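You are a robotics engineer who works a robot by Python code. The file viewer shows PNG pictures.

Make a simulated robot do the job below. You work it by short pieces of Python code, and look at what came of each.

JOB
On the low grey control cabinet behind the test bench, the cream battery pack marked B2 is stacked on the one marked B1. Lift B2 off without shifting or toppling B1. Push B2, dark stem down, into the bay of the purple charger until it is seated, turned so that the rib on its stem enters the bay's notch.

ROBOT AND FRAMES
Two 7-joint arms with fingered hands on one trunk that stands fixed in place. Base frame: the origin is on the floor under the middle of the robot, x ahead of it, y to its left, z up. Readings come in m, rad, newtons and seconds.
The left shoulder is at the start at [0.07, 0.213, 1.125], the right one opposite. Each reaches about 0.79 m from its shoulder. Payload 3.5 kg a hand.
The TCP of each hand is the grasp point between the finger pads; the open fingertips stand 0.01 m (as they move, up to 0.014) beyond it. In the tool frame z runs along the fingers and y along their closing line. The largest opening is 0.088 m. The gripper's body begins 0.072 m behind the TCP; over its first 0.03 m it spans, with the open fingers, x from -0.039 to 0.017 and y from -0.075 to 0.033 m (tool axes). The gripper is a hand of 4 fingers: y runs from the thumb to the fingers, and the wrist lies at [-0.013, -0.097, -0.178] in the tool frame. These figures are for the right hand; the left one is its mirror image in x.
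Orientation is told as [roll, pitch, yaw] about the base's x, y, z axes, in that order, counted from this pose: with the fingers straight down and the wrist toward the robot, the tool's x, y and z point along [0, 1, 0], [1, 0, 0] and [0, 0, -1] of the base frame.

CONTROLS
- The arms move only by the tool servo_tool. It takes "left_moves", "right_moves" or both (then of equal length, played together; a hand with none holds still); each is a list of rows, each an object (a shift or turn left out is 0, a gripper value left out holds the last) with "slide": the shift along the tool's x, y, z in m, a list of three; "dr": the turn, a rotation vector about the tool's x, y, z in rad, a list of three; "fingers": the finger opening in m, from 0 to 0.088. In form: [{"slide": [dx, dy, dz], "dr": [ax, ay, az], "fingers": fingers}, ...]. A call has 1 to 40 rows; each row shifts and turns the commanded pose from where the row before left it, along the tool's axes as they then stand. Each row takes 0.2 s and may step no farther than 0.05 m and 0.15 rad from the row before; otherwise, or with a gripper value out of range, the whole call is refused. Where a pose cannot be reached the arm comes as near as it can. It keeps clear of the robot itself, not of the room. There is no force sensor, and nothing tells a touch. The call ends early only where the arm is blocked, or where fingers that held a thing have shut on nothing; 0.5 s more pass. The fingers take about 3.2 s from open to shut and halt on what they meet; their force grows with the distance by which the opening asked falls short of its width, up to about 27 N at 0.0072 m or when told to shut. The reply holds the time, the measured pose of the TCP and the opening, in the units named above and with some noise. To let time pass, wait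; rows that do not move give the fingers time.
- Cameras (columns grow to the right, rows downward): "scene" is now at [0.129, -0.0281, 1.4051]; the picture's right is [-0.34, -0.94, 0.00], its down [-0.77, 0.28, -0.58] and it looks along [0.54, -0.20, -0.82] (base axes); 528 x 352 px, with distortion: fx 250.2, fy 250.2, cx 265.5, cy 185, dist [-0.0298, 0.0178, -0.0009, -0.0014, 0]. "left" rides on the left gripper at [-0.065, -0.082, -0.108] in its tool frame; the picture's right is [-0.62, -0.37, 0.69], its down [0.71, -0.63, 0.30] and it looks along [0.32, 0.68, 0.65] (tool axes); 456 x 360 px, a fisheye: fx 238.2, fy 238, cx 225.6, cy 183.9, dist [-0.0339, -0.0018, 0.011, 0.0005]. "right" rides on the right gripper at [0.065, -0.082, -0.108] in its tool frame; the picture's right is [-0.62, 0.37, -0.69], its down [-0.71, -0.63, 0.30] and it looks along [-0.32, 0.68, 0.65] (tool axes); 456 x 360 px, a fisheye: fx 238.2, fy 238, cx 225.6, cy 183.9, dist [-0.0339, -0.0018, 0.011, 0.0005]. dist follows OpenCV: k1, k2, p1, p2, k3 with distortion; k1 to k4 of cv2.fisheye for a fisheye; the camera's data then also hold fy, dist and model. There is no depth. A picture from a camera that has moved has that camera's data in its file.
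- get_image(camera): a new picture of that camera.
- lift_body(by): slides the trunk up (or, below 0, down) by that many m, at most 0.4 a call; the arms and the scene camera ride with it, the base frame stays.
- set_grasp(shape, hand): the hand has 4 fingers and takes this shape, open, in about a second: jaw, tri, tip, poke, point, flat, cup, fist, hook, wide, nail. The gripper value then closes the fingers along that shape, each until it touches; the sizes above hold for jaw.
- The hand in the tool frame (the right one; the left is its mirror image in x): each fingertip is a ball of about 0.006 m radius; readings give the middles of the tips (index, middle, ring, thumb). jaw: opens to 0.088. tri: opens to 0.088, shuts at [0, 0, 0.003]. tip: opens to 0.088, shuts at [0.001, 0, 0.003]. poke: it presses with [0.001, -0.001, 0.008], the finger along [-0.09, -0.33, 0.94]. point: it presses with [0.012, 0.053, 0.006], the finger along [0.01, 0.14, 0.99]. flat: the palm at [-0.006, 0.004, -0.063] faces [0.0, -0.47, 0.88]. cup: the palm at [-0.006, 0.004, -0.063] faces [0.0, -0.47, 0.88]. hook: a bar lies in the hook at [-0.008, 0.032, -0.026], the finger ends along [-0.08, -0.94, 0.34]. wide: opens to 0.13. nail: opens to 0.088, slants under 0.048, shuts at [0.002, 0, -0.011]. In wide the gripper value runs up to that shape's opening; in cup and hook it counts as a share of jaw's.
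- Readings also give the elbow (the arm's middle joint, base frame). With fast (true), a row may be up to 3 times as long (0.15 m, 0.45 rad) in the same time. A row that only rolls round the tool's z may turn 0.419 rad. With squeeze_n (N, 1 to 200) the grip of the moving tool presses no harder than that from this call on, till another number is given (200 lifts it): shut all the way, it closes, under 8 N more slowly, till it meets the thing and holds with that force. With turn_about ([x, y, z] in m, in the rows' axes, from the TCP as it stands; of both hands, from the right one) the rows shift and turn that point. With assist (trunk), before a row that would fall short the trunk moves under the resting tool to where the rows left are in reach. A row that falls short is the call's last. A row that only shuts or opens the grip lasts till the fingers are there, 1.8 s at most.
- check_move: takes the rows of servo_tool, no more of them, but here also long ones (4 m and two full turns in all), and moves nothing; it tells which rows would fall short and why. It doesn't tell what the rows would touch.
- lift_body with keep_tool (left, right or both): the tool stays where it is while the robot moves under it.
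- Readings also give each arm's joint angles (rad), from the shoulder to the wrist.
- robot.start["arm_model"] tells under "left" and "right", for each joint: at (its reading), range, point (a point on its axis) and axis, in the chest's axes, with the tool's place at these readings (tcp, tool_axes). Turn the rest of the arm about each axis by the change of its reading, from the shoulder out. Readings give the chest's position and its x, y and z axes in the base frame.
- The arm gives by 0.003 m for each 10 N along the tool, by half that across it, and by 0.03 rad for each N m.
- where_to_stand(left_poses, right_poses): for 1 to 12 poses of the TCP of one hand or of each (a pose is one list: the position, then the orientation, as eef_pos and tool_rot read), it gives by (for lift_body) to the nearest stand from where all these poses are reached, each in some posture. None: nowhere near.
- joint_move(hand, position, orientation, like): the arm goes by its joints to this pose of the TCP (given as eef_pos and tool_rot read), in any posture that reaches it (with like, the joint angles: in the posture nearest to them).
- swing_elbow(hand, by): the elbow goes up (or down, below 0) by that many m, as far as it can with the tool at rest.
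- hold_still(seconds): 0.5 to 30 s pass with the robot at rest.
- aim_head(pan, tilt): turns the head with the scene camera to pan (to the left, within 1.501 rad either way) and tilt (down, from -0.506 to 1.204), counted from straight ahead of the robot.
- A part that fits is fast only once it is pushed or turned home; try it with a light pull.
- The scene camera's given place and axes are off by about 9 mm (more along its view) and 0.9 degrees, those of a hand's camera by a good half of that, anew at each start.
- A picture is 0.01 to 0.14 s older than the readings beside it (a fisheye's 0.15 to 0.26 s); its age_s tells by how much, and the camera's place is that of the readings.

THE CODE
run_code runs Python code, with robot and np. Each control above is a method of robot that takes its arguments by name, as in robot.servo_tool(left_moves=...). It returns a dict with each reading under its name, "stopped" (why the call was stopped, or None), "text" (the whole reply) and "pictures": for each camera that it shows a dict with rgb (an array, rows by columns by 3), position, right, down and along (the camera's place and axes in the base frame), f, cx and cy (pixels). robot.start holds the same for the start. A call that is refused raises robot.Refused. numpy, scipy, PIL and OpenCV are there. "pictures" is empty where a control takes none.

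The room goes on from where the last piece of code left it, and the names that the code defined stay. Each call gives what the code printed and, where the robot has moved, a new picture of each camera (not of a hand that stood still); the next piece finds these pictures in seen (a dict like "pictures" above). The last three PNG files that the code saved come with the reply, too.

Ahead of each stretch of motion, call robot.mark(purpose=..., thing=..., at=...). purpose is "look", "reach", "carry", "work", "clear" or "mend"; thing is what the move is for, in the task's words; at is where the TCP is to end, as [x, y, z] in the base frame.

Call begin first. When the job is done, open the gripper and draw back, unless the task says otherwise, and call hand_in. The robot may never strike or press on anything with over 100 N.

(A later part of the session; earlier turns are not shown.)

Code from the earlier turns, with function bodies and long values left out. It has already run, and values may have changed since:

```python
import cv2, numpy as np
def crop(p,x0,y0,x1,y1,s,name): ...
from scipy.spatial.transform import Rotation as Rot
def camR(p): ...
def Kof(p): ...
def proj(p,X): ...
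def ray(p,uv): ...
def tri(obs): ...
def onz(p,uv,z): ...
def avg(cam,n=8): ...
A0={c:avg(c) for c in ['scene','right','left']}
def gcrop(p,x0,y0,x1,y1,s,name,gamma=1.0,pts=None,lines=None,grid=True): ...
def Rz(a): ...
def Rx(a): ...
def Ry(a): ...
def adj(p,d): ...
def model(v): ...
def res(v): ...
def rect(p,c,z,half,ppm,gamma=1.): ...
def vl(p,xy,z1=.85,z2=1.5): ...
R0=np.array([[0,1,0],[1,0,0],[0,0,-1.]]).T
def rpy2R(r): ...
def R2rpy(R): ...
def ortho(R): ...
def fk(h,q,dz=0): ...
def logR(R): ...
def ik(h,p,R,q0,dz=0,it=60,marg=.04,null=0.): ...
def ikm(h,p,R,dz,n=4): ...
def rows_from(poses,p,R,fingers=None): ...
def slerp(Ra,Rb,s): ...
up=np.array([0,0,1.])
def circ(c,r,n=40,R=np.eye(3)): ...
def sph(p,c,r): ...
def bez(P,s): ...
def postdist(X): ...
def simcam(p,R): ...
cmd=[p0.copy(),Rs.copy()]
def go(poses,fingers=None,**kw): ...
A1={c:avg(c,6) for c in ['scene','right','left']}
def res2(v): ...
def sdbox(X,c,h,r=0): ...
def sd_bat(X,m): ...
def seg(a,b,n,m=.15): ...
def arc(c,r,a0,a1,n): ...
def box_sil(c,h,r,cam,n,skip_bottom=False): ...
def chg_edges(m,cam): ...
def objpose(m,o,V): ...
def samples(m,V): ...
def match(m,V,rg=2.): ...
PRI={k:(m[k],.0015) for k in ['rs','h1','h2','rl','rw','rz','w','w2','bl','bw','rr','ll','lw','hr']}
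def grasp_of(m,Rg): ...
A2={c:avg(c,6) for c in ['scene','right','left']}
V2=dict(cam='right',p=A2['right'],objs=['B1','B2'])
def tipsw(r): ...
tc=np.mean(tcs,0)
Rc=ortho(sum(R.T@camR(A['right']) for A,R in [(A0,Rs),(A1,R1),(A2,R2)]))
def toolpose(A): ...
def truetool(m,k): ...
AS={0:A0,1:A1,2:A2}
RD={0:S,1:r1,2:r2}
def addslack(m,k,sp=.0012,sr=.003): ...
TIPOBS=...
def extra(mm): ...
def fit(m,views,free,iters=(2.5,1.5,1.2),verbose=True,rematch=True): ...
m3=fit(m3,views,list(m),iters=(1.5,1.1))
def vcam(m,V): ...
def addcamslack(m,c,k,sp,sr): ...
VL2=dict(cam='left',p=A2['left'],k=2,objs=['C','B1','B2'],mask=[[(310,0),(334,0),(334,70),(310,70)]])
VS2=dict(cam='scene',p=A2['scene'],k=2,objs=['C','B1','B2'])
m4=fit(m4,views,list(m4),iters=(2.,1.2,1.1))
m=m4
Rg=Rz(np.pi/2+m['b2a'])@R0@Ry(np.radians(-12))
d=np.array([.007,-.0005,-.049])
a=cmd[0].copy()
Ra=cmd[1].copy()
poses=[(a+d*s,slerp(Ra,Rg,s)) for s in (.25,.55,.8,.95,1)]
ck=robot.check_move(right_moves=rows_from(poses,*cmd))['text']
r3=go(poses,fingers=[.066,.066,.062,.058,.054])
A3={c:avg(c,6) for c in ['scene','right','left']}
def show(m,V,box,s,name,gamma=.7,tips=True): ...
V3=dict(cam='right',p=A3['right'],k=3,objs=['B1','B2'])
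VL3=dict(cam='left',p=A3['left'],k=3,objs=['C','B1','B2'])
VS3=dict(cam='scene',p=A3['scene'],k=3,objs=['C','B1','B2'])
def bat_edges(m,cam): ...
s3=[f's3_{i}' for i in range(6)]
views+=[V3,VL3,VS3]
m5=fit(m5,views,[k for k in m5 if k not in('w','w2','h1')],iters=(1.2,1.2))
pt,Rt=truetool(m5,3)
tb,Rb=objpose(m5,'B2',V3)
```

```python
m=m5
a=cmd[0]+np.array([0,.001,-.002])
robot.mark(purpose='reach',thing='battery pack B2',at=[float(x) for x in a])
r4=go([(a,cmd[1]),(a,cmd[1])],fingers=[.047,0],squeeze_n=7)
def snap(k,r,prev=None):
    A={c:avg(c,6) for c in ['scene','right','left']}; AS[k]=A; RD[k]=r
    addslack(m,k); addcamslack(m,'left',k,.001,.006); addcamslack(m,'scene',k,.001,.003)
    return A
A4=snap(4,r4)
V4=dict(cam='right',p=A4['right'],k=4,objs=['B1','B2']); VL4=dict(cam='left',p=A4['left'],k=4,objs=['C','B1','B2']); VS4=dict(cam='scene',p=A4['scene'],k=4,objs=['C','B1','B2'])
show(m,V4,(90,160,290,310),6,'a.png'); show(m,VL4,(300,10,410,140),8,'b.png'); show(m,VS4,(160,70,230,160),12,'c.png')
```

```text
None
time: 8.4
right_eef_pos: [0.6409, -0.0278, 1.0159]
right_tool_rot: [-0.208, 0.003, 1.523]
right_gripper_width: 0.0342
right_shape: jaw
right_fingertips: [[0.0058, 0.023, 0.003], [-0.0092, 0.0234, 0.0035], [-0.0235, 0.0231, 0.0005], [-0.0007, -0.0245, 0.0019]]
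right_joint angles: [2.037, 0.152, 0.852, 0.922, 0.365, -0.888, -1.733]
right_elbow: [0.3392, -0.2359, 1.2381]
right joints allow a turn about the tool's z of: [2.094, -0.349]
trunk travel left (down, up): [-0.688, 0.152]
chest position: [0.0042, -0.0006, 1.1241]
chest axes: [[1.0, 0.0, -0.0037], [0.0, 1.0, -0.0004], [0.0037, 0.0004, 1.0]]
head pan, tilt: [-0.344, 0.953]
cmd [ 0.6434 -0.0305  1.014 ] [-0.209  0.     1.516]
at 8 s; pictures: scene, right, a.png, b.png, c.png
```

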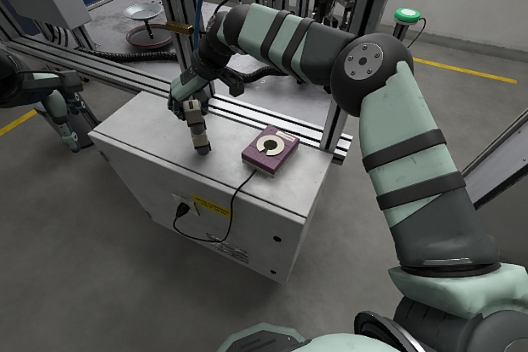

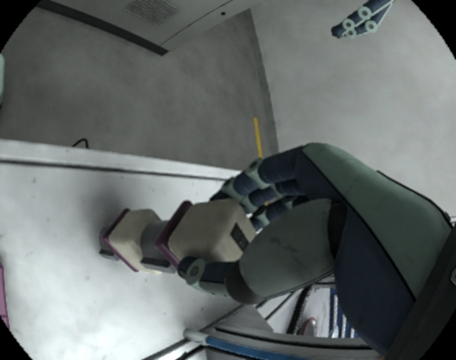

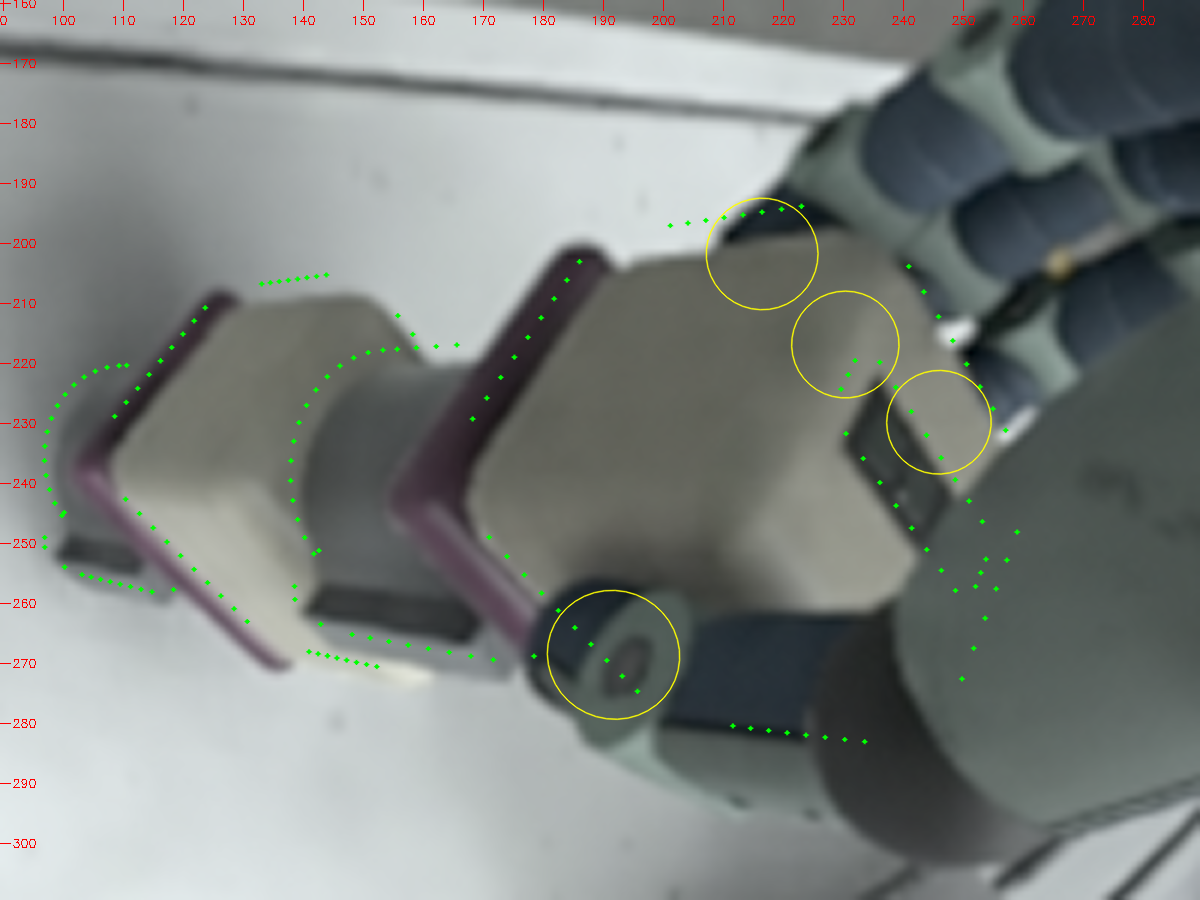

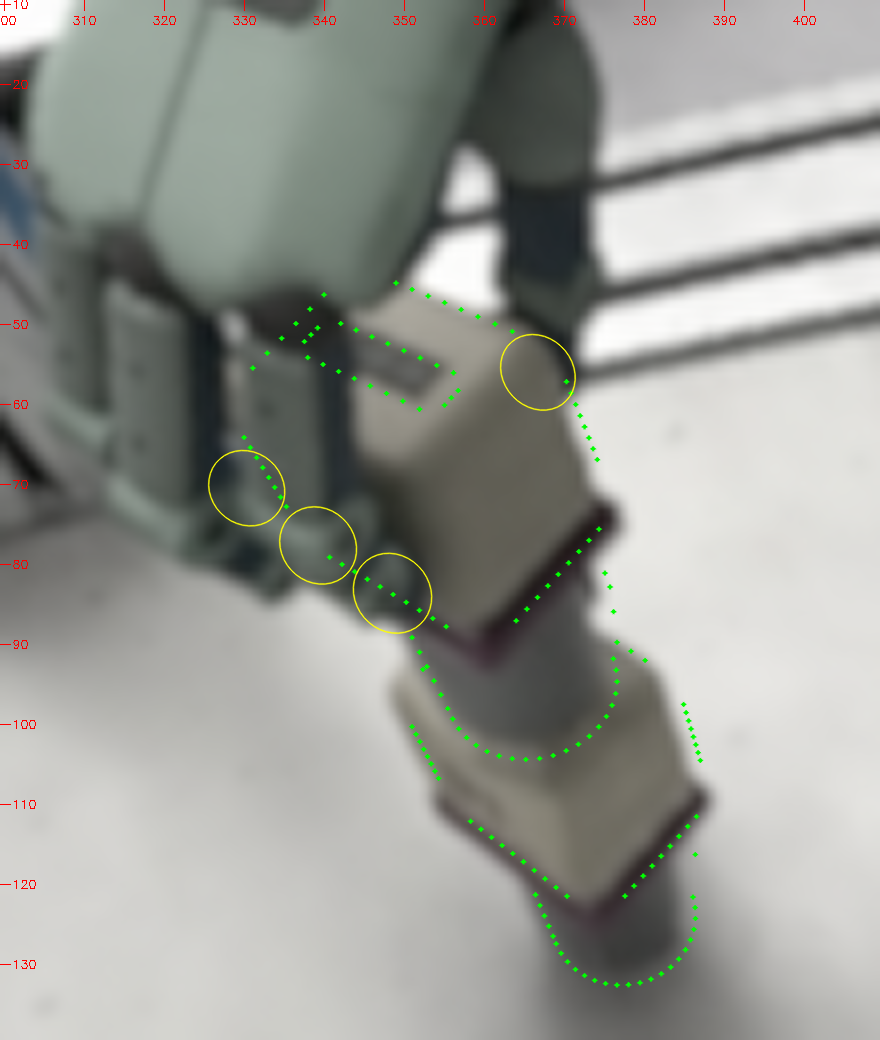

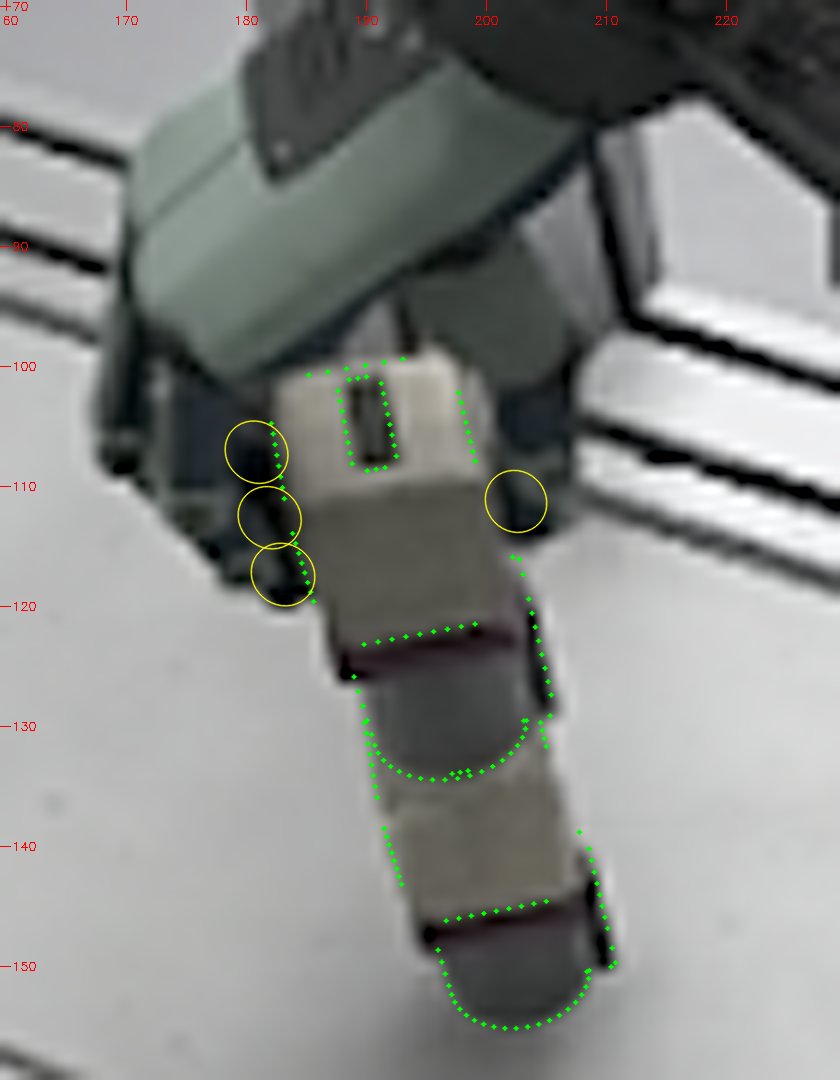

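```python
a=cmd[0].copy(); Ra=cmd[1].copy()
tb,Rb=objpose(m,'B2',None)
ptrue=truetool(m,3)[0]+np.array([0,.001,-.002])
off=ptrue-tb
turn=(m['ca']-np.pi/2)-m['b2a']
bay=np.array([m['cx'],m['cy'],m['cz']])
lift=[(a+up*z,Ra) for z in (.004,.011,.02,.028)]
hover=bay+up*.016+Rz(turn)@off
b=lift[-1][0]
c=[b,b+(hover-b)*np.array([.3,.3,0])+up*.008,np.r_[hover[:2]+(b-hover)[:2]*.08,b[2]],hover]
N=20
w=np.r_[.5,.85,np.ones(N-4),.85,.5]; ss=np.cumsum(w)/w.sum()
carry=[(bez(c,s),Rz(turn*s)@Ra) for s in ss]
ck=robot.check_move(right_moves=rows_from(lift+carry+[(hover-up*.055,carry[-1][1])],*cmd))['text']; print(ck,turn,hover); assert ck.startswith('every')
robot.mark(purpose='carry',thing='battery pack B2',at=[float(x) for x in hover])
r=go(lift)
assert r['stopped'] is None and .03<r['right_gripper_width']<.04
im=r['pictures']['right']['rgb'].astype(float) if 'right' in r['pictures'] else robot.get_image(camera='right')['pictures']['right']['rgb'].astype(float)
cc=np.corrcoef(im[205:255,160:235].ravel(),A4['right']['rgbf'][205:255,160:235].ravel())[0,1]; print('same in hand',cc)
assert cc>.8
r5=go(carry,fingers=[0]*N,squeeze_n=200)
A5=snap(5,r5)
gcrop(A5['right'],70,160,290,320,5,'a.png',.7); gcrop(A5['scene'],225,85,315,185,10,'b.png',.7); gcrop(A5['left'],300,0,456,150,6,'c.png',.7)
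```

```text
every row is in reach
right fingertips at the last pose, as now bent (base frame): [[0.591, -0.211, 0.942], [0.58, -0.22, 0.945], [0.57, -0.227, 0.951], [0.559, -0.177, 0.944]] -2.4414671150826353 [ 0.57547242 -0.19690972  0.99908472]
None
time: 9.7
right_eef_pos: [0.6407, -0.0286, 1.0437]
right_tool_rot: [-0.208, 0.003, 1.523]
right_gripper_width: 0.0342
right_shape: jaw
right_fingertips: [[0.0058, 0.023, 0.003], [-0.0092, 0.0234, 0.0035], [-0.0235, 0.0231, 0.0005], [-0.0007, -0.0245, 0.0019]]
right_joint angles: [2.077, 0.133, 0.843, 0.878, 0.372, -0.953, -1.71]
right_elbow: [0.3383, -0.2286, 1.2513]
right joints allow a turn about the tool's z of: [2.094, -0.349]
trunk travel left (down, up): [-0.688, 0.152]
chest position: [0.0043, -0.0006, 1.1241]
chest axes: [[1.0, 0.0, -0.0039], [0.0, 1.0, -0.0004], [0.0039, 0.0004, 1.0]]
head pan, tilt: [-0.344, 0.953]
cmd [ 0.6434 -0.0305  1.042 ] [-0.209  0.     1.516]
same in hand 0.9924586371898144
None
time: 14.2
right_eef_pos: [0.5743, -0.1952, 1.0027]
right_tool_rot: [-0.208, 0.001, -0.923]
right_gripper_width: 0.0259
right_shape: jaw
right_fingertips: [[0.0063, 0.0215, 0.0031], [-0.0089, 0.0228, 0.0029], [-0.0232, 0.0219, 0.0001], [-0.001, -0.0238, 0.0035]]
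right_joint angles: [2.264, -0.122, 0.508, 1.244, 1.278, -0.517, 0.288]
right_elbow: [0.3114, -0.1656, 1.2908]
right joints allow a turn about the tool's z of: [0.349, -2.967]
trunk travel left (down, up): [-0.688, 0.152]
chest position: [0.0039, -0.0006, 1.1239]
chest axes: [[1.0, 0.0, -0.0035], [0.0, 1.0, -0.0003], [0.0035, 0.0003, 1.0]]
head pan, tilt: [-0.346, 0.953]
cmd [ 0.5755 -0.1969  0.9991] [-0.209  0.    -0.926]
at 14 s; pictures: scene, right, a.png, b.png, c.png
```

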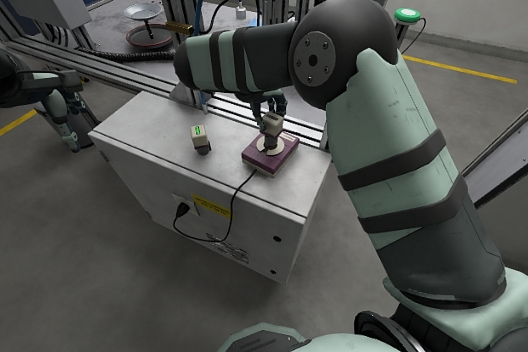

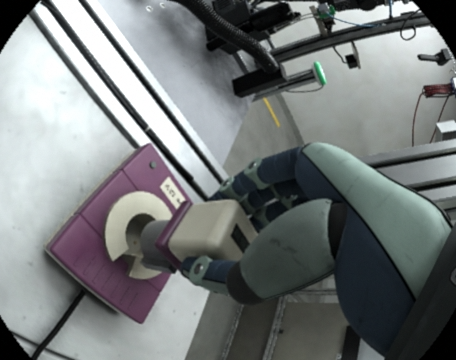

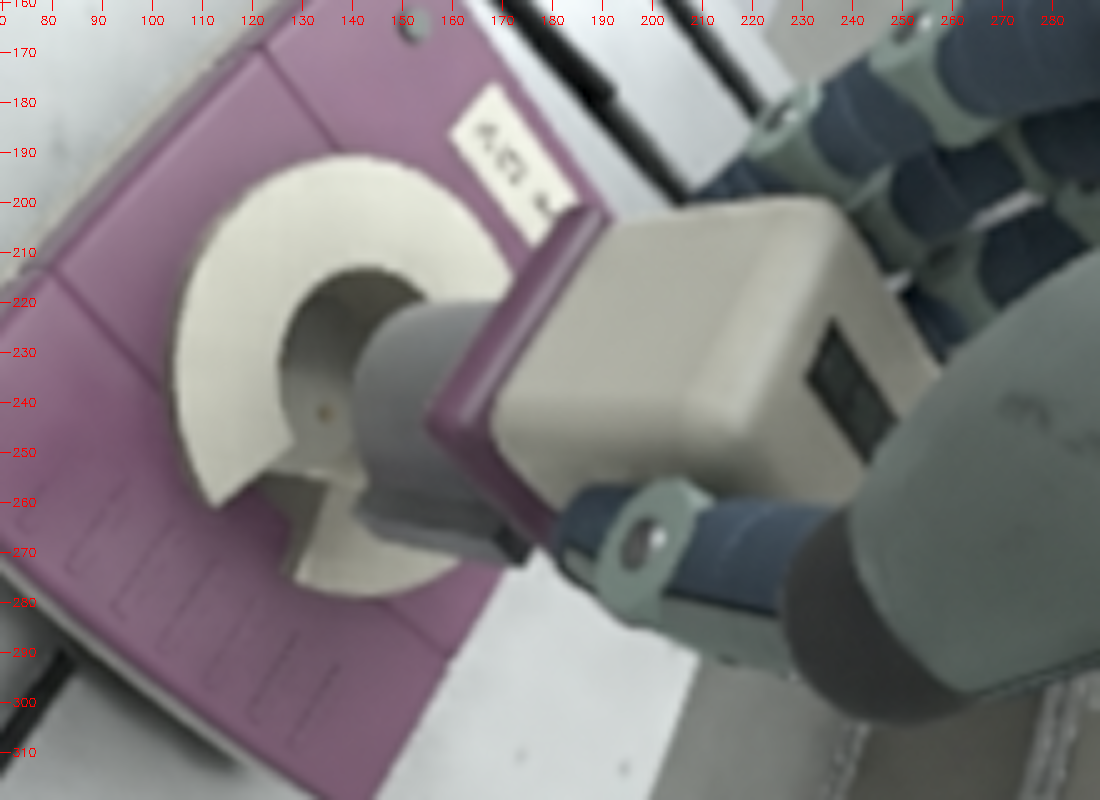

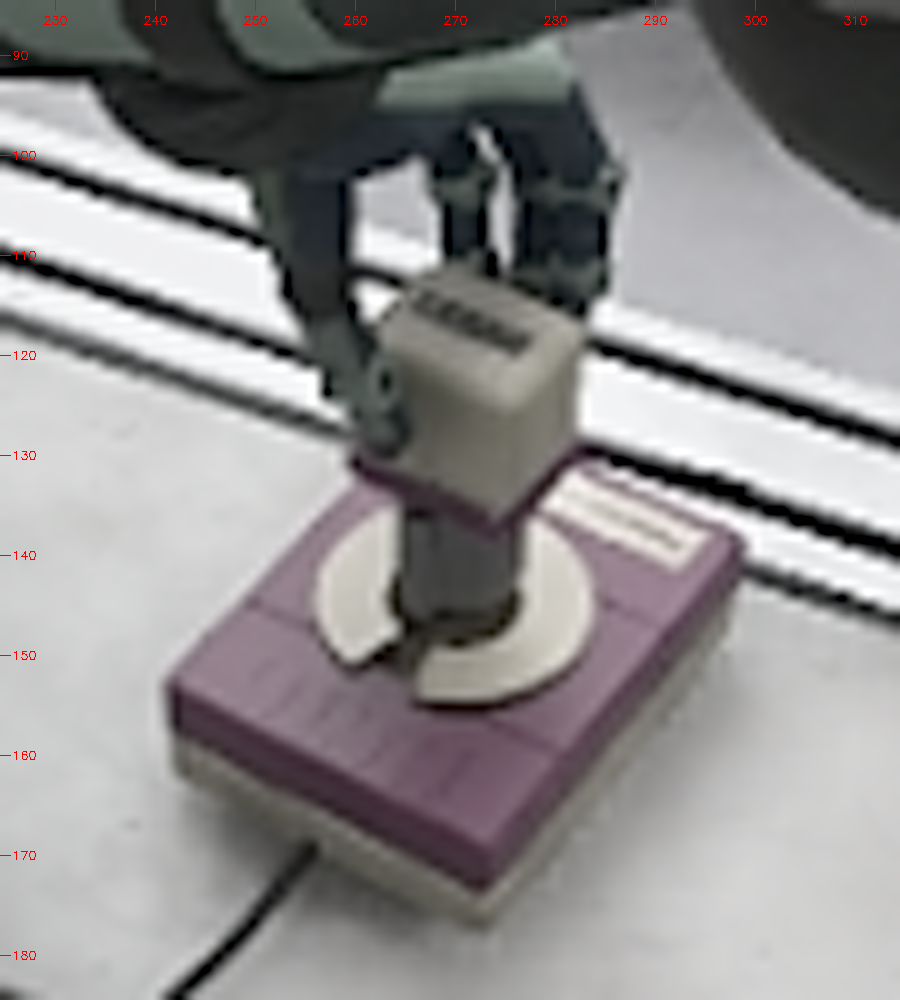

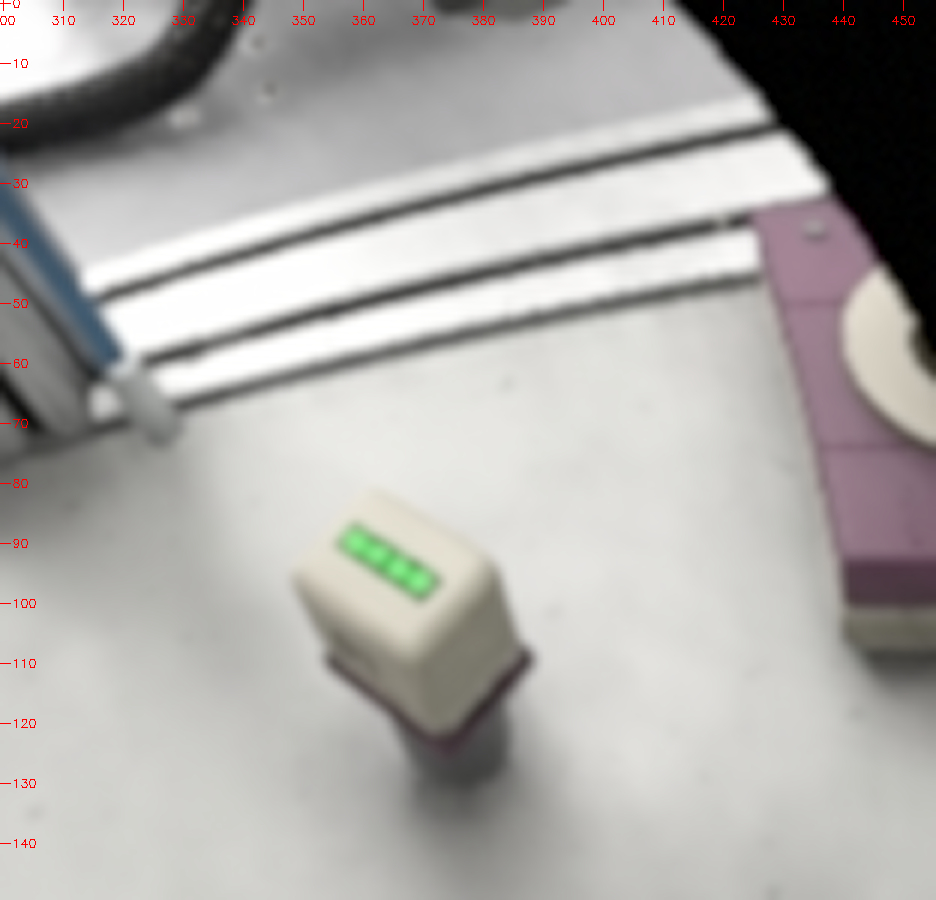

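```python
pt3,Rt3=truetool(m,3); tb,Rb=objpose(m,'B2',None)
RH0=Rt3.T@Rb
def objpose(m,o,V):
    if o=='C': return np.array([m['cx'],m['cy'],m['cz']]),Rz(m['ca'])
    if o=='B1': return np.array([m['b1x'],m['b1y'],m['z0']]),Rz(m['b1a'])
    if o=='B2': return np.array([m['b2x'],m['b2y'],m['z0']+m['H']]),Rz(m['b2a'])
    p,R=truetool(m,V['k']); k=o
    return p+R@np.array([m[k+'x'],m[k+'y'],m[k+'z']]),R@RH0@Rot.from_rotvec([m[k+'a'],m[k+'b'],m[k+'c']]).as_matrix()
h0=Rt3.T@(tb-ptrue)
m.update(H5x=h0[0],H5y=h0[1],H5z=h0[2],H5a=0,H5b=0,H5c=0)
for k in 'abc': PRI['H5'+k]=(0,.03)
tm=[(179,266),(183,256),(203,254),(215,259),(238,259),(245,248),(258,232),(290,208),(290,320),(228,300),(190,285),(180,275)]
V5=dict(cam='right',p=A5['right'],k=5,objs=['C','H5'],mask=[tm])
VS5=dict(cam='scene',p=A5['scene'],k=5,objs=['C','B1','H5'],mask=[[(250,100),(260,100),(262,118),(265.5,121),(266,130),(260,130),(252,118)]])
PTOBS=[(V5,'H5',lambda m:(-m['ll'],m['lw'],m['H']),(236,222.8),.5),(V5,'H5',lambda m:(-m['ll'],-m['lw'],m['H']),(230.7,234.7),.5),(V5,'H5',lambda m:(-m['rw'],-m['rl'],0),(139.7,261.5),.7),
 (V5,'C',lambda m:(-m['Ro']*np.cos(m['no']),m['Ro']*np.sin(m['no']),0),(112.7,261),.5),(V5,'C',lambda m:(-m['Ro']*np.cos(m['no']),-m['Ro']*np.sin(m['no']),0),(128.3,275.5),.5),
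 (VS5,'H5',lambda m:(0,0,m['H']),(271.7,116.7),.5)]
fr=[f's5_{i}' for i in range(6)]+['H5'+k for k in 'xyzabc']
m6=fit(m,[],fr,iters=(1,),verbose=False); PTOBS=[]
m6=fit(m6,[V5,VS5],fr+[f'scene5_{i}' for i in(3,4,5)],iters=(2.5,1.5,1.2))
def rel(m,o,V):
    t,R=objpose(m,o,V); c,Rcg=objpose(m,'C',V); e=logR(R@(Rcg@Rz(-np.pi/2)).T)
    print('stem bottom - bay (mm)',((t-c)*1000).round(1),'rot err deg',np.degrees(e).round(2)); return t-c,e
rel(m6,'H5',V5)
views+=[V5,VS5]
m7=fit(m6,views,[k for k in m6 if k not in('w','w2','h1') and '4_' not in k],iters=(1.2,1.2))
rel(m7,'H5',V5)
show(m7,V5,(40,135,270,330),5,'a.png'); show(m7,VS5,(225,85,315,185),10,'b.png')
```

```text
s5_0=-0.0024(0.0002) s5_1=0.0010(0.0002) s5_2=0.0023(0.0002) s5_3=-0.0038(0.0021) s5_4=-0.0019(0.0020) s5_5=-0.0009(0.0024) H5x=0.0045(0.0001) H5y=-0.0004(0.0002) H5z=0.0601(0.0002) H5a=0.0077(0.0035) H5b=0.0189(0.0027) H5c=0.0263(0.0099) scene5_3=0.0000(0.0002) scene5_4=-0.0002(0.0003) scene5_5=-0.0000(0.0012)
rms 0.2958786409168995 493
[ 1.2 -1.  -1.2  1.5 -0.3  1.9  1.1 -0.4  0.5 -1.7 -0.9  0.5 -0.8  3.2
  0.4  0.2  0.5  0.8 -0.6  1.3  0.5 -0.2 -0.5 -0.1 -0.8 -0.6]
stem bottom - bay (mm) [-4.7  1.1 17.8] rot err deg [ 0.09 -1.38  1.31]
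rs=0.0165(0.0001) h2=0.0443(0.0002) H=0.0784(0.0003) rl=0.0226(0.0001) rw=0.0036(0.0001) rz=0.0009(0.0003) bl=0.0224(0.0001) bw=0.0184(0.0001) rr=0.0049(0.0002) ll=0.0148(0.0001) lw=0.0043(0.0000) L=0.0666(0.0003) W=0.0506(0.0002) hr=0.0066(0.0002) ox=0.0041(0.0002) oy=0.0003(0.0001) Ri=0.0185(0.0001) Ro=0.0371(0.0001) ni=0.2427(0.0111) no=0.2520(0.0053) cx=0.5699(0.0007) cy=-0.2020(0.0007) cz=0.9236(0.0010) ca=-0.9212(0.0031) b1x=0.6495(0.0008) b1y=-0.0288(0.0007) b1a=-0.0594(0.0051) b2x=0.6498(0.0008) b2y=-0.0285(0.0007) b2a=-0.0512(0.0045) z0=0.8774(0.0011) scene0=-0.0020(0.0018) scene1=-0.0001(0.0016) scene2=-0.0038(0.0031) scene3=-0.0001(0.0022) scene4=0.0103(0.0024) scene5=-0.0083(0.0023) right0=0.0031(0.0005) right1=-0.0015(0.0005) right2=0.0120(0.0008) right3=-0.0030(0.0025) right4=0.0081(0.0023) right5=-0.0001(0.0020) left0=0.0008(0.0011) left1=-0.0027(0.0012) left2=0.0067(0.0014) left3=0.0045(0.0029) left4=0.0039(0.0026) left5=-0.0102(0.0023) s0_0=0.0000(0.0008) s0_1=-0.0006(0.0009) s0_2=0.0003(0.0008) s0_3=0.0004(0.0021) s0_4=0.0023(0.0021) s0_5=0.0015(0.0021) s1_0=0.0013(0.0007) s1_1=-0.0008(0.0006) s1_2=0.0001(0.0006) s1_3=-0.0009(0.0019) s1_4=-0.0006(0.0021) s1_5=0.0002(0.0020) s2_0=-0.0007(0.0007) s2_1=0.0016(0.0007) s2_2=-0.0020(0.0006) s2_3=-0.0001(0.0019) s2_4=-0.0017(0.0019) s2_5=-0.0004(0.0027) scenef=0.0033(0.0045) rightf=-0.0001(0.0031) leftf=-0.0086(0.0039) left2_3=-0.0066(0.0010) left2_4=0.0024(0.0008) left2_5=0.0035(0.0013) scene2_3=-0.0000(0.0002) scene2_4=-0.0001(0.0003) scene2_5=-0.0000(0.0011) s3_0=0.0004(0.0007) s3_1=-0.0004(0.0007) s3_2=0.0003(0.0006) s3_3=0.0022(0.0020) s3_4=-0.0005(0.0019) s3_5=-0.0007(0.0028) left3_3=-0.0016(0.0012) left3_4=0.0067(0.0008) left3_5=0.0066(0.0014) scene3_3=0.0000(0.0002) scene3_4=-0.0001(0.0003) scene3_5=0.0007(0.0011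) s5_0=-0.0016(0.0008) s5_1=0.0004(0.0008) s5_2=0.0015(0.0006) s5_3=-0.0014(0.0024) s5_4=-0.0016(0.0024) s5_5=-0.0013(0.0026) left5_3=0.0000(0.0060) left5_4=0.0000(0.0060) left5_5=0.0000(0.0060) scene5_3=-0.0001(0.0002) scene5_4=-0.0003(0.0003) scene5_5=0.0007(0.0014) H5x=0.0043(0.0004) H5y=-0.0004(0.0005) H5z=0.0602(0.0007) H5a=0.0125(0.0038) H5b=0.0163(0.0032) H5c=0.0204(0.0103)
rms 0.21952612066749447 2736
[ 1.4 -1.2 -0.9  1.2 -0.2  1.8  1.1 -0.7  0.4 -2.  -0.9  0.2 -0.8  3.
  0.4 -0.   0.4  0.5 -0.7  1.1  0.6 -0.4 -0.8  0.1 -0.8 -0.6]
stem bottom - bay (mm) [-4.8  1.  17.7] rot err deg [-0.08 -1.42  0.93]
at 14 s; pictures: a.png, b.png
```

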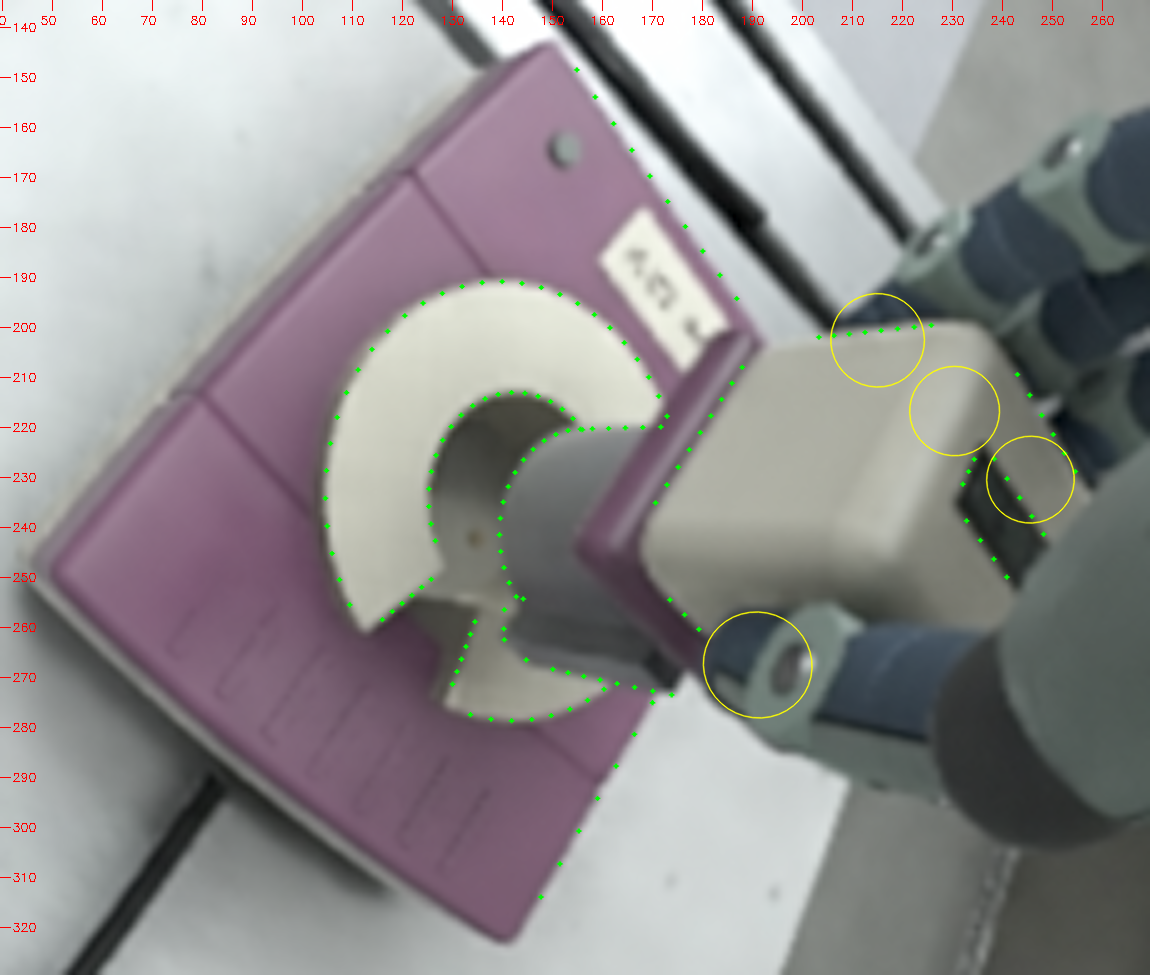

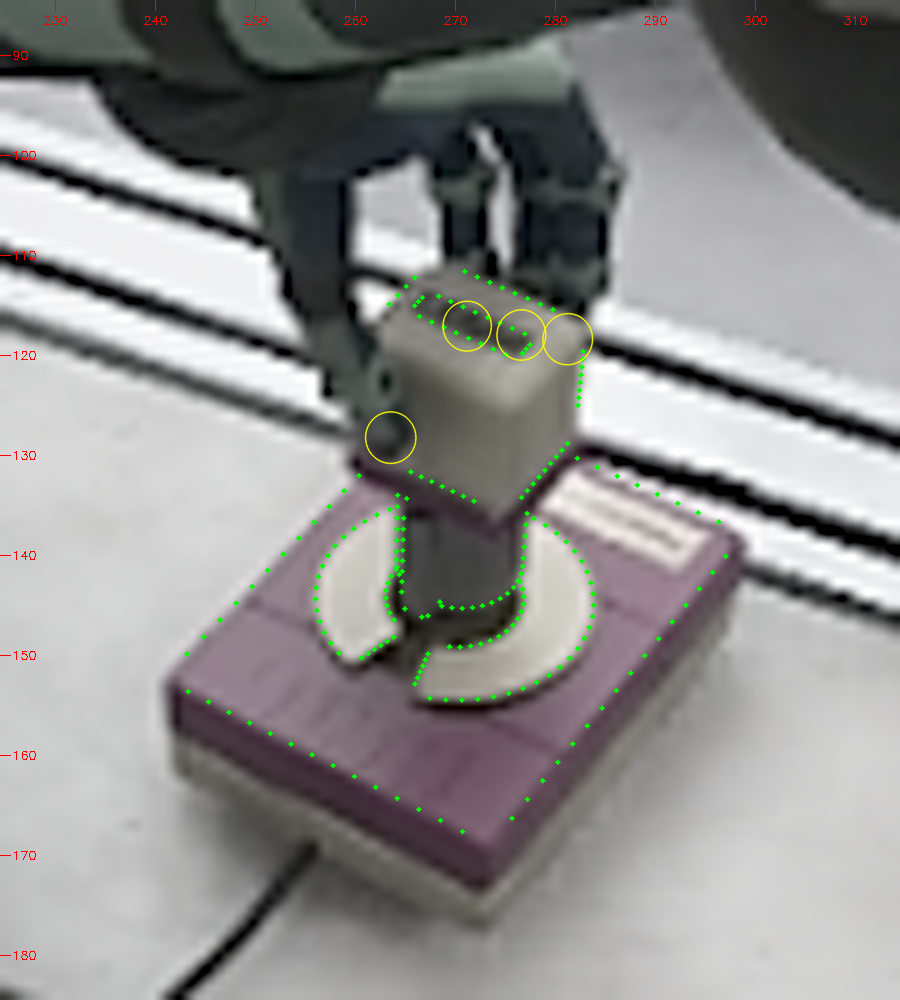

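```python
m=m7
bay=np.array([m['cx'],m['cy'],m['cz']])
c1=vcam(m,views[3]); c0=vcam(m,views[1])
for dep in (.026,.03,.034,.038,.042):
    print(dep,[round(float(np.linalg.norm((onz(c,uv,bay[2]-dep)-bay)[:2])),4) for c,uv in [(c1,(141.7,281)),(c1,(138.7,273)),(c1,(139,289.5)),(c0,(107,131)),(c0,(101,127.3)),(c0,(110.3,138))]])
def corr(m,o,V,h,gain=1.):
    d,e=rel(m,o,V); t,R=objpose(m,o,V); p,_=truetool(m,V['k'])
    Q=Rot.from_rotvec(-e*gain).as_matrix(); pn=(t-d+up*h)+Q@(p-t)
    return cmd[0]+(pn-p),Q@cmd[1]
pn,Rn=corr(m,'H5',V5,.004,.85)
a,Ra=cmd[0].copy(),cmd[1].copy(); print(pn-a)
poses=[(a+(pn-a)*np.array([s,s,z]),slerp(Ra,Rn,s)) for s,z in [(.5,.3),(.9,.7),(1,1)]]
robot.mark(purpose='carry',thing='battery pack B2',at=[float(x) for x in pn])
r6=go(poses)
A6=snap(6,r6)
def track(k,kprev,dcmd,mask_s=None,hid=False):
    global m
    o=f'H{k}'
    for c in 'xyzabc': m[o+c]=m[f'H{kprev}'+c]
    for c in 'abc': PRI[o+c]=(m[o+c],.03)
    dd=truetool(m,kprev)[0]+dcmd-toolpose(AS[k])[0]
    for i in range(3): m[f's{k}_{i}']=dd[i]; m[f's{k}_{i+3}']=m[f's{kprev}_{i+3}']
    V=dict(cam='right',p=AS[k]['right'],k=k,objs=['C',o],mask=[tm])
    VS=dict(cam='scene',p=AS[k]['scene'],k=k,objs=['C','B1',o])
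    sh=proj(vcam(m,VS),truetool(m,k)[0])[0]-proj(vcam(m,VS5),truetool(m,5)[0])[0]
    VS['mask']=[np.array(VS5['mask'][0])+sh]
    fr=[f's{k}_{i}' for i in range(6)]+[o+c for c in 'xyzabc']+[f'scene{k}_{i}' for i in(3,4,5)]
    m=fit(m,[V,VS],fr,iters=(3,2,1.2,1.2),verbose=False)
    print({c:round(m[c],4) for c in fr}); rel(m,o,V)
    show(m,V,(40,135,290,335),5,'a.png',tips=False); show(m,VS,(225,85,315,185),10,'b.png',tips=False)
    return V,VS
V6,VS6=track(6,5,pn-a)
```

```text
0.026 [0.0182, 0.0178, 0.0178, 0.018, 0.0186, 0.0175]
0.03 [0.0206, 0.0196, 0.0198, 0.0207, 0.0212, 0.0193]
0.034 [0.023, 0.0214, 0.022, 0.0234, 0.0238, 0.0214]
0.038 [0.0253, 0.0234, 0.0241, 0.0262, 0.0265, 0.0235]
0.042 [0.0277, 0.0254, 0.0263, 0.0289, 0.0292, 0.0257]
stem bottom - bay (mm) [-4.8  1.  17.7] rot err deg [-0.08 -1.42  0.93]
[ 0.00607223 -0.00114454 -0.0138922 ]
None
time: 15.1
right_eef_pos: [0.5806, -0.1959, 0.9865]
right_tool_rot: [-0.223, 0.01, -0.941]
right_gripper_width: 0.0263
right_shape: jaw
right_fingertips: [[0.0063, 0.0215, 0.0031], [-0.0089, 0.0228, 0.0029], [-0.0219, 0.0221, 0.0002], [-0.0005, -0.0229, 0.0007]]
right_joint angles: [2.224, -0.168, 0.428, 1.194, 1.223, -0.578, 0.304]
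right_elbow: [0.3172, -0.1523, 1.2776]
right joints allow a turn about the tool's z of: [0.175, -2.618]
trunk travel left (down, up): [-0.688, 0.152]
chest position: [0.0042, -0.0005, 1.1245]
chest axes: [[1.0, 0.0, -0.0038], [0.0, 1.0, -0.0004], [0.0038, 0.0004, 1.0]]
head pan, tilt: [-0.344, 0.953]
cmd [ 0.5815 -0.1981  0.9852] [-0.226  0.013 -0.939]
{'s6_0': np.float64(-0.0017), 's6_1': np.float64(-0.0), 's6_2': np.float64(0.0037), 's6_3': np.float64(-0.0085), 's6_4': np.float64(-0.0037), 's6_5': np.float64(0.0022), 'H6x': np.float64(0.0048), 'H6y': np.float64(-0.0006), 'H6z': np.float64(0.0603), 'H6a': np.float64(0.0115), 'H6b': np.float64(0.0292), 'H6c': np.float64(0.0095), 'scene6_3': np.float64(0.0004), 'scene6_4': np.float64(0.0001), 'scene6_5': np.float64(-0.0003)}
stem bottom - bay (mm) [-0.2  0.9  6.2] rot err deg [ 0.04 -1.02 -0.57]
at 15 s; pictures: scene, right, a.png, b.png
```

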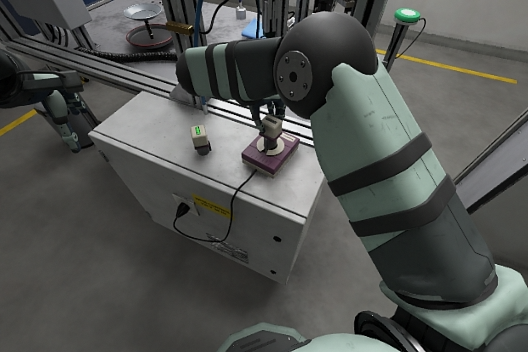

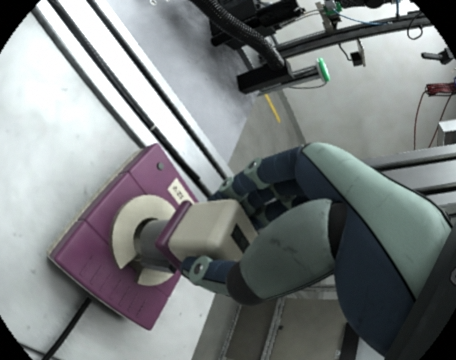

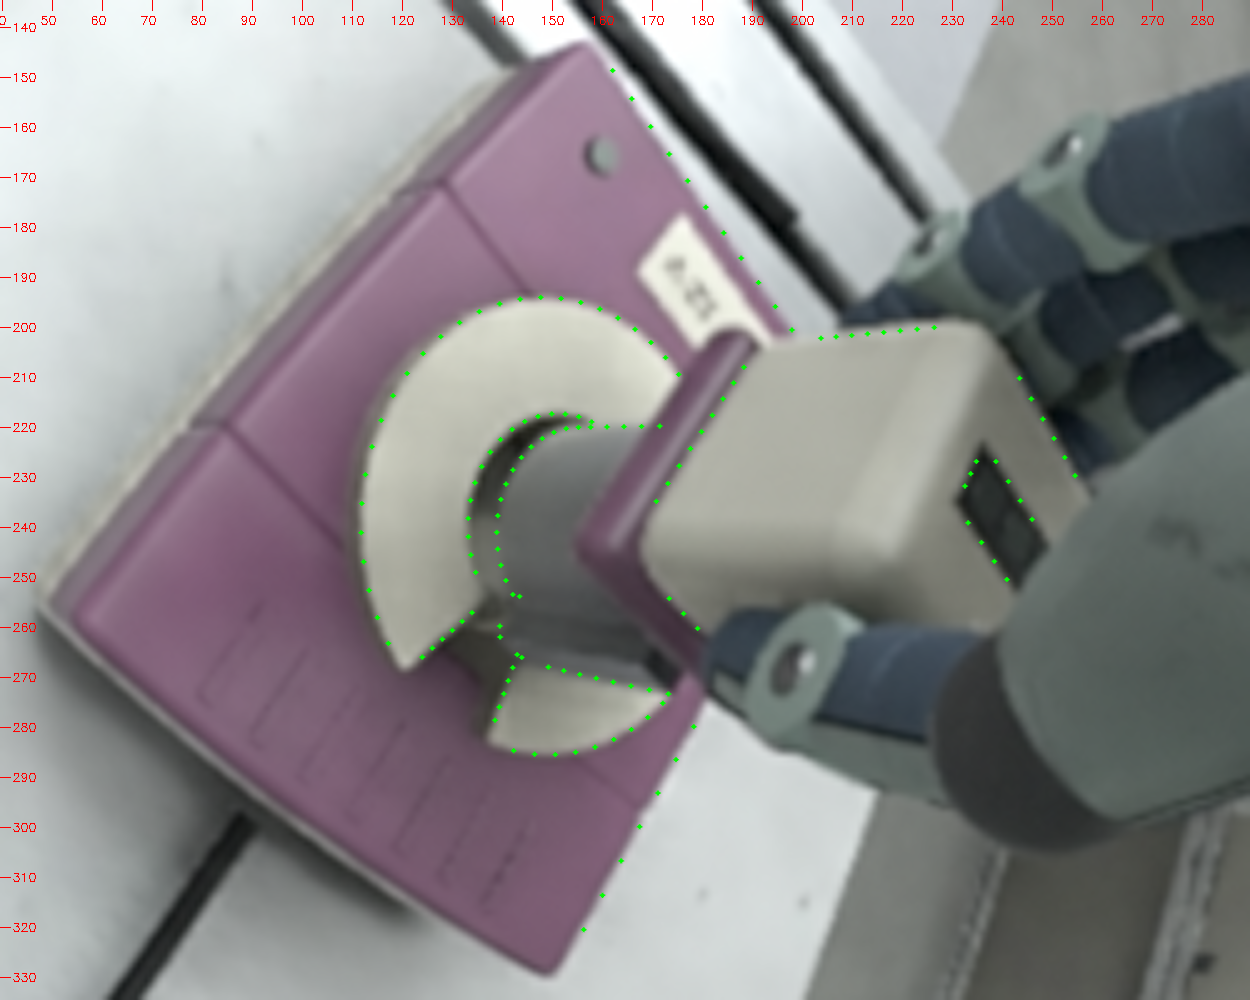

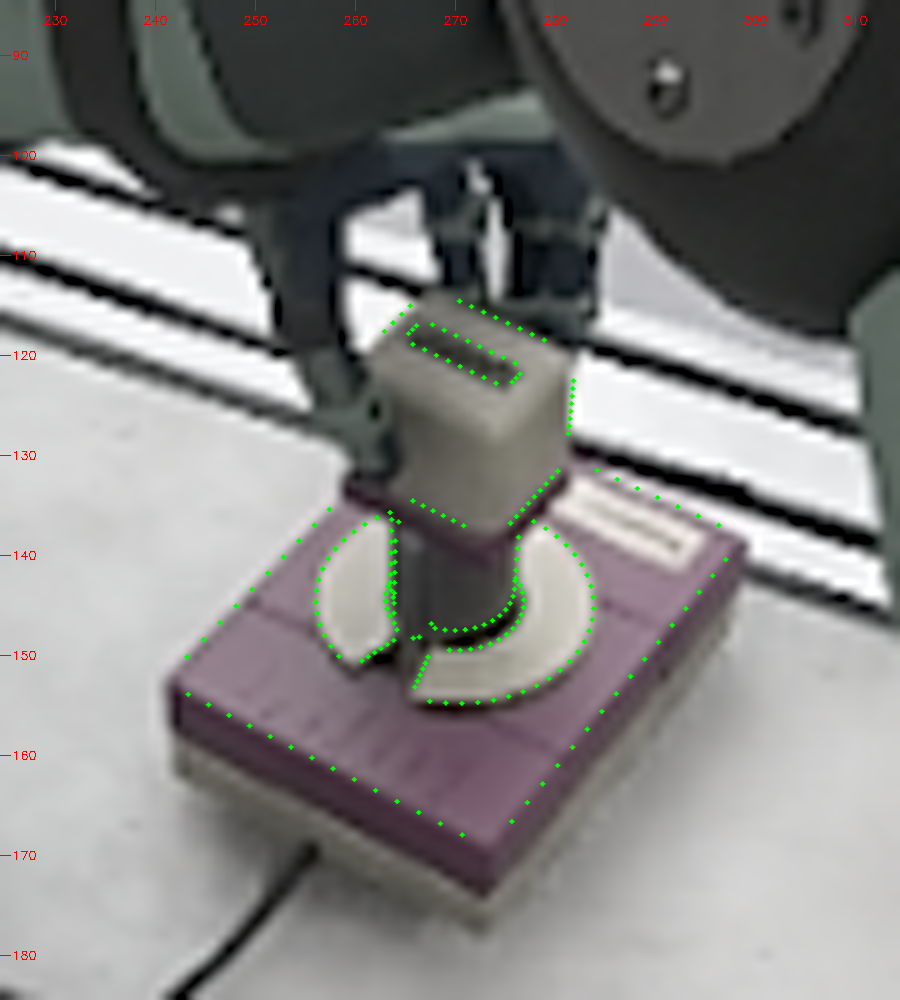

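```python
V6['objs']=['C','H5']; VS6['objs']=['C','B1','H5']
fr=[f's{k}_{i}' for i in range(6) for k in(5,6)]+['H5'+c for c in 'xyzabc']+[f'scene{k}_{i}' for i in(3,4,5) for k in (5,6)]
m=fit(m,[V5,VS5,V6,VS6],fr,iters=(1.2,1.2),verbose=False)
rel(m,'H5',V5); d,e=rel(m,'H5',V6)
assert np.linalg.norm(d[:2])<.002
pn,Rn=corr(m,'H5',V6,0.001,.6)
a,Ra=cmd[0].copy(),cmd[1].copy(); print(pn-a)
poses=[(pn-up*z,Rn) for z in (0,.004,.009,.014,.019)]
robot.mark(purpose='work',thing='battery pack B2 into the bay of the purple charger',at=[float(x) for x in pn-up*.03])
r7=go(poses)
A7=snap(7,r7)
for c in 'xyzabc': m['H6'+c]=m['H5'+c]
V7,VS7=track(7,6,cmd[0]-a)
```

```text
stem bottom - bay (mm) [-4.6  1.1 17.6] rot err deg [ 0.13 -1.53  0.64]
stem bottom - bay (mm) [-0.5  0.7  6.2] rot err deg [-0.22 -0.64 -0.2 ]
stem bottom - bay (mm) [-0.5  0.7  6.2] rot err deg [-0.22 -0.64 -0.2 ]
[ 0.00087965 -0.00079699 -0.00528144]
None
time: 16.6
right_eef_pos: [0.5804, -0.1965, 0.9637]
right_tool_rot: [-0.229, 0.021, -0.941]
right_gripper_width: 0.0263
right_shape: jaw
right_fingertips: [[0.0066, 0.0219, 0.0032], [-0.0089, 0.0228, 0.0029], [-0.0219, 0.0221, 0.0002], [0.0007, -0.0233, 0.0021]]
right_joint angles: [2.176, -0.159, 0.431, 1.203, 1.203, -0.543, 0.337]
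right_elbow: [0.3217, -0.1529, 1.2659]
right joints allow a turn about the tool's z of: [0.349, -2.618]
trunk travel left (down, up): [-0.688, 0.152]
chest position: [0.0042, -0.0004, 1.1245]
chest axes: [[1.0, 0.0, -0.0037], [0.0, 1.0, -0.0005], [0.0037, 0.0005, 1.0]]
head pan, tilt: [-0.344, 0.953]
cmd [ 0.5824 -0.1989  0.9609] [-0.23   0.019 -0.937]
{'s7_0': np.float64(-0.001), 's7_1': np.float64(-0.0002), 's7_2': np.float64(0.0007), 's7_3': np.float64(-0.0007), 's7_4': np.float64(-0.0001), 's7_5': np.float64(0.0007), 'H7x': np.float64(0.005), 'H7y': np.float64(-0.0003), 'H7z': np.float64(0.0605), 'H7a': np.float64(0.0124), 'H7b': np.float64(0.0249), 'H7c': np.float64(0.0044), 'scene7_3': np.float64(0.0001), 'scene7_4': np.float64(0.0001), 'scene7_5': np.float64(0.0006)}
stem bottom - bay (mm) [  0.9  -0.3 -20.2] rot err deg [ 0.34 -0.18 -0.84]
at 17 s; pictures: scene, right, a.png, b.png
```

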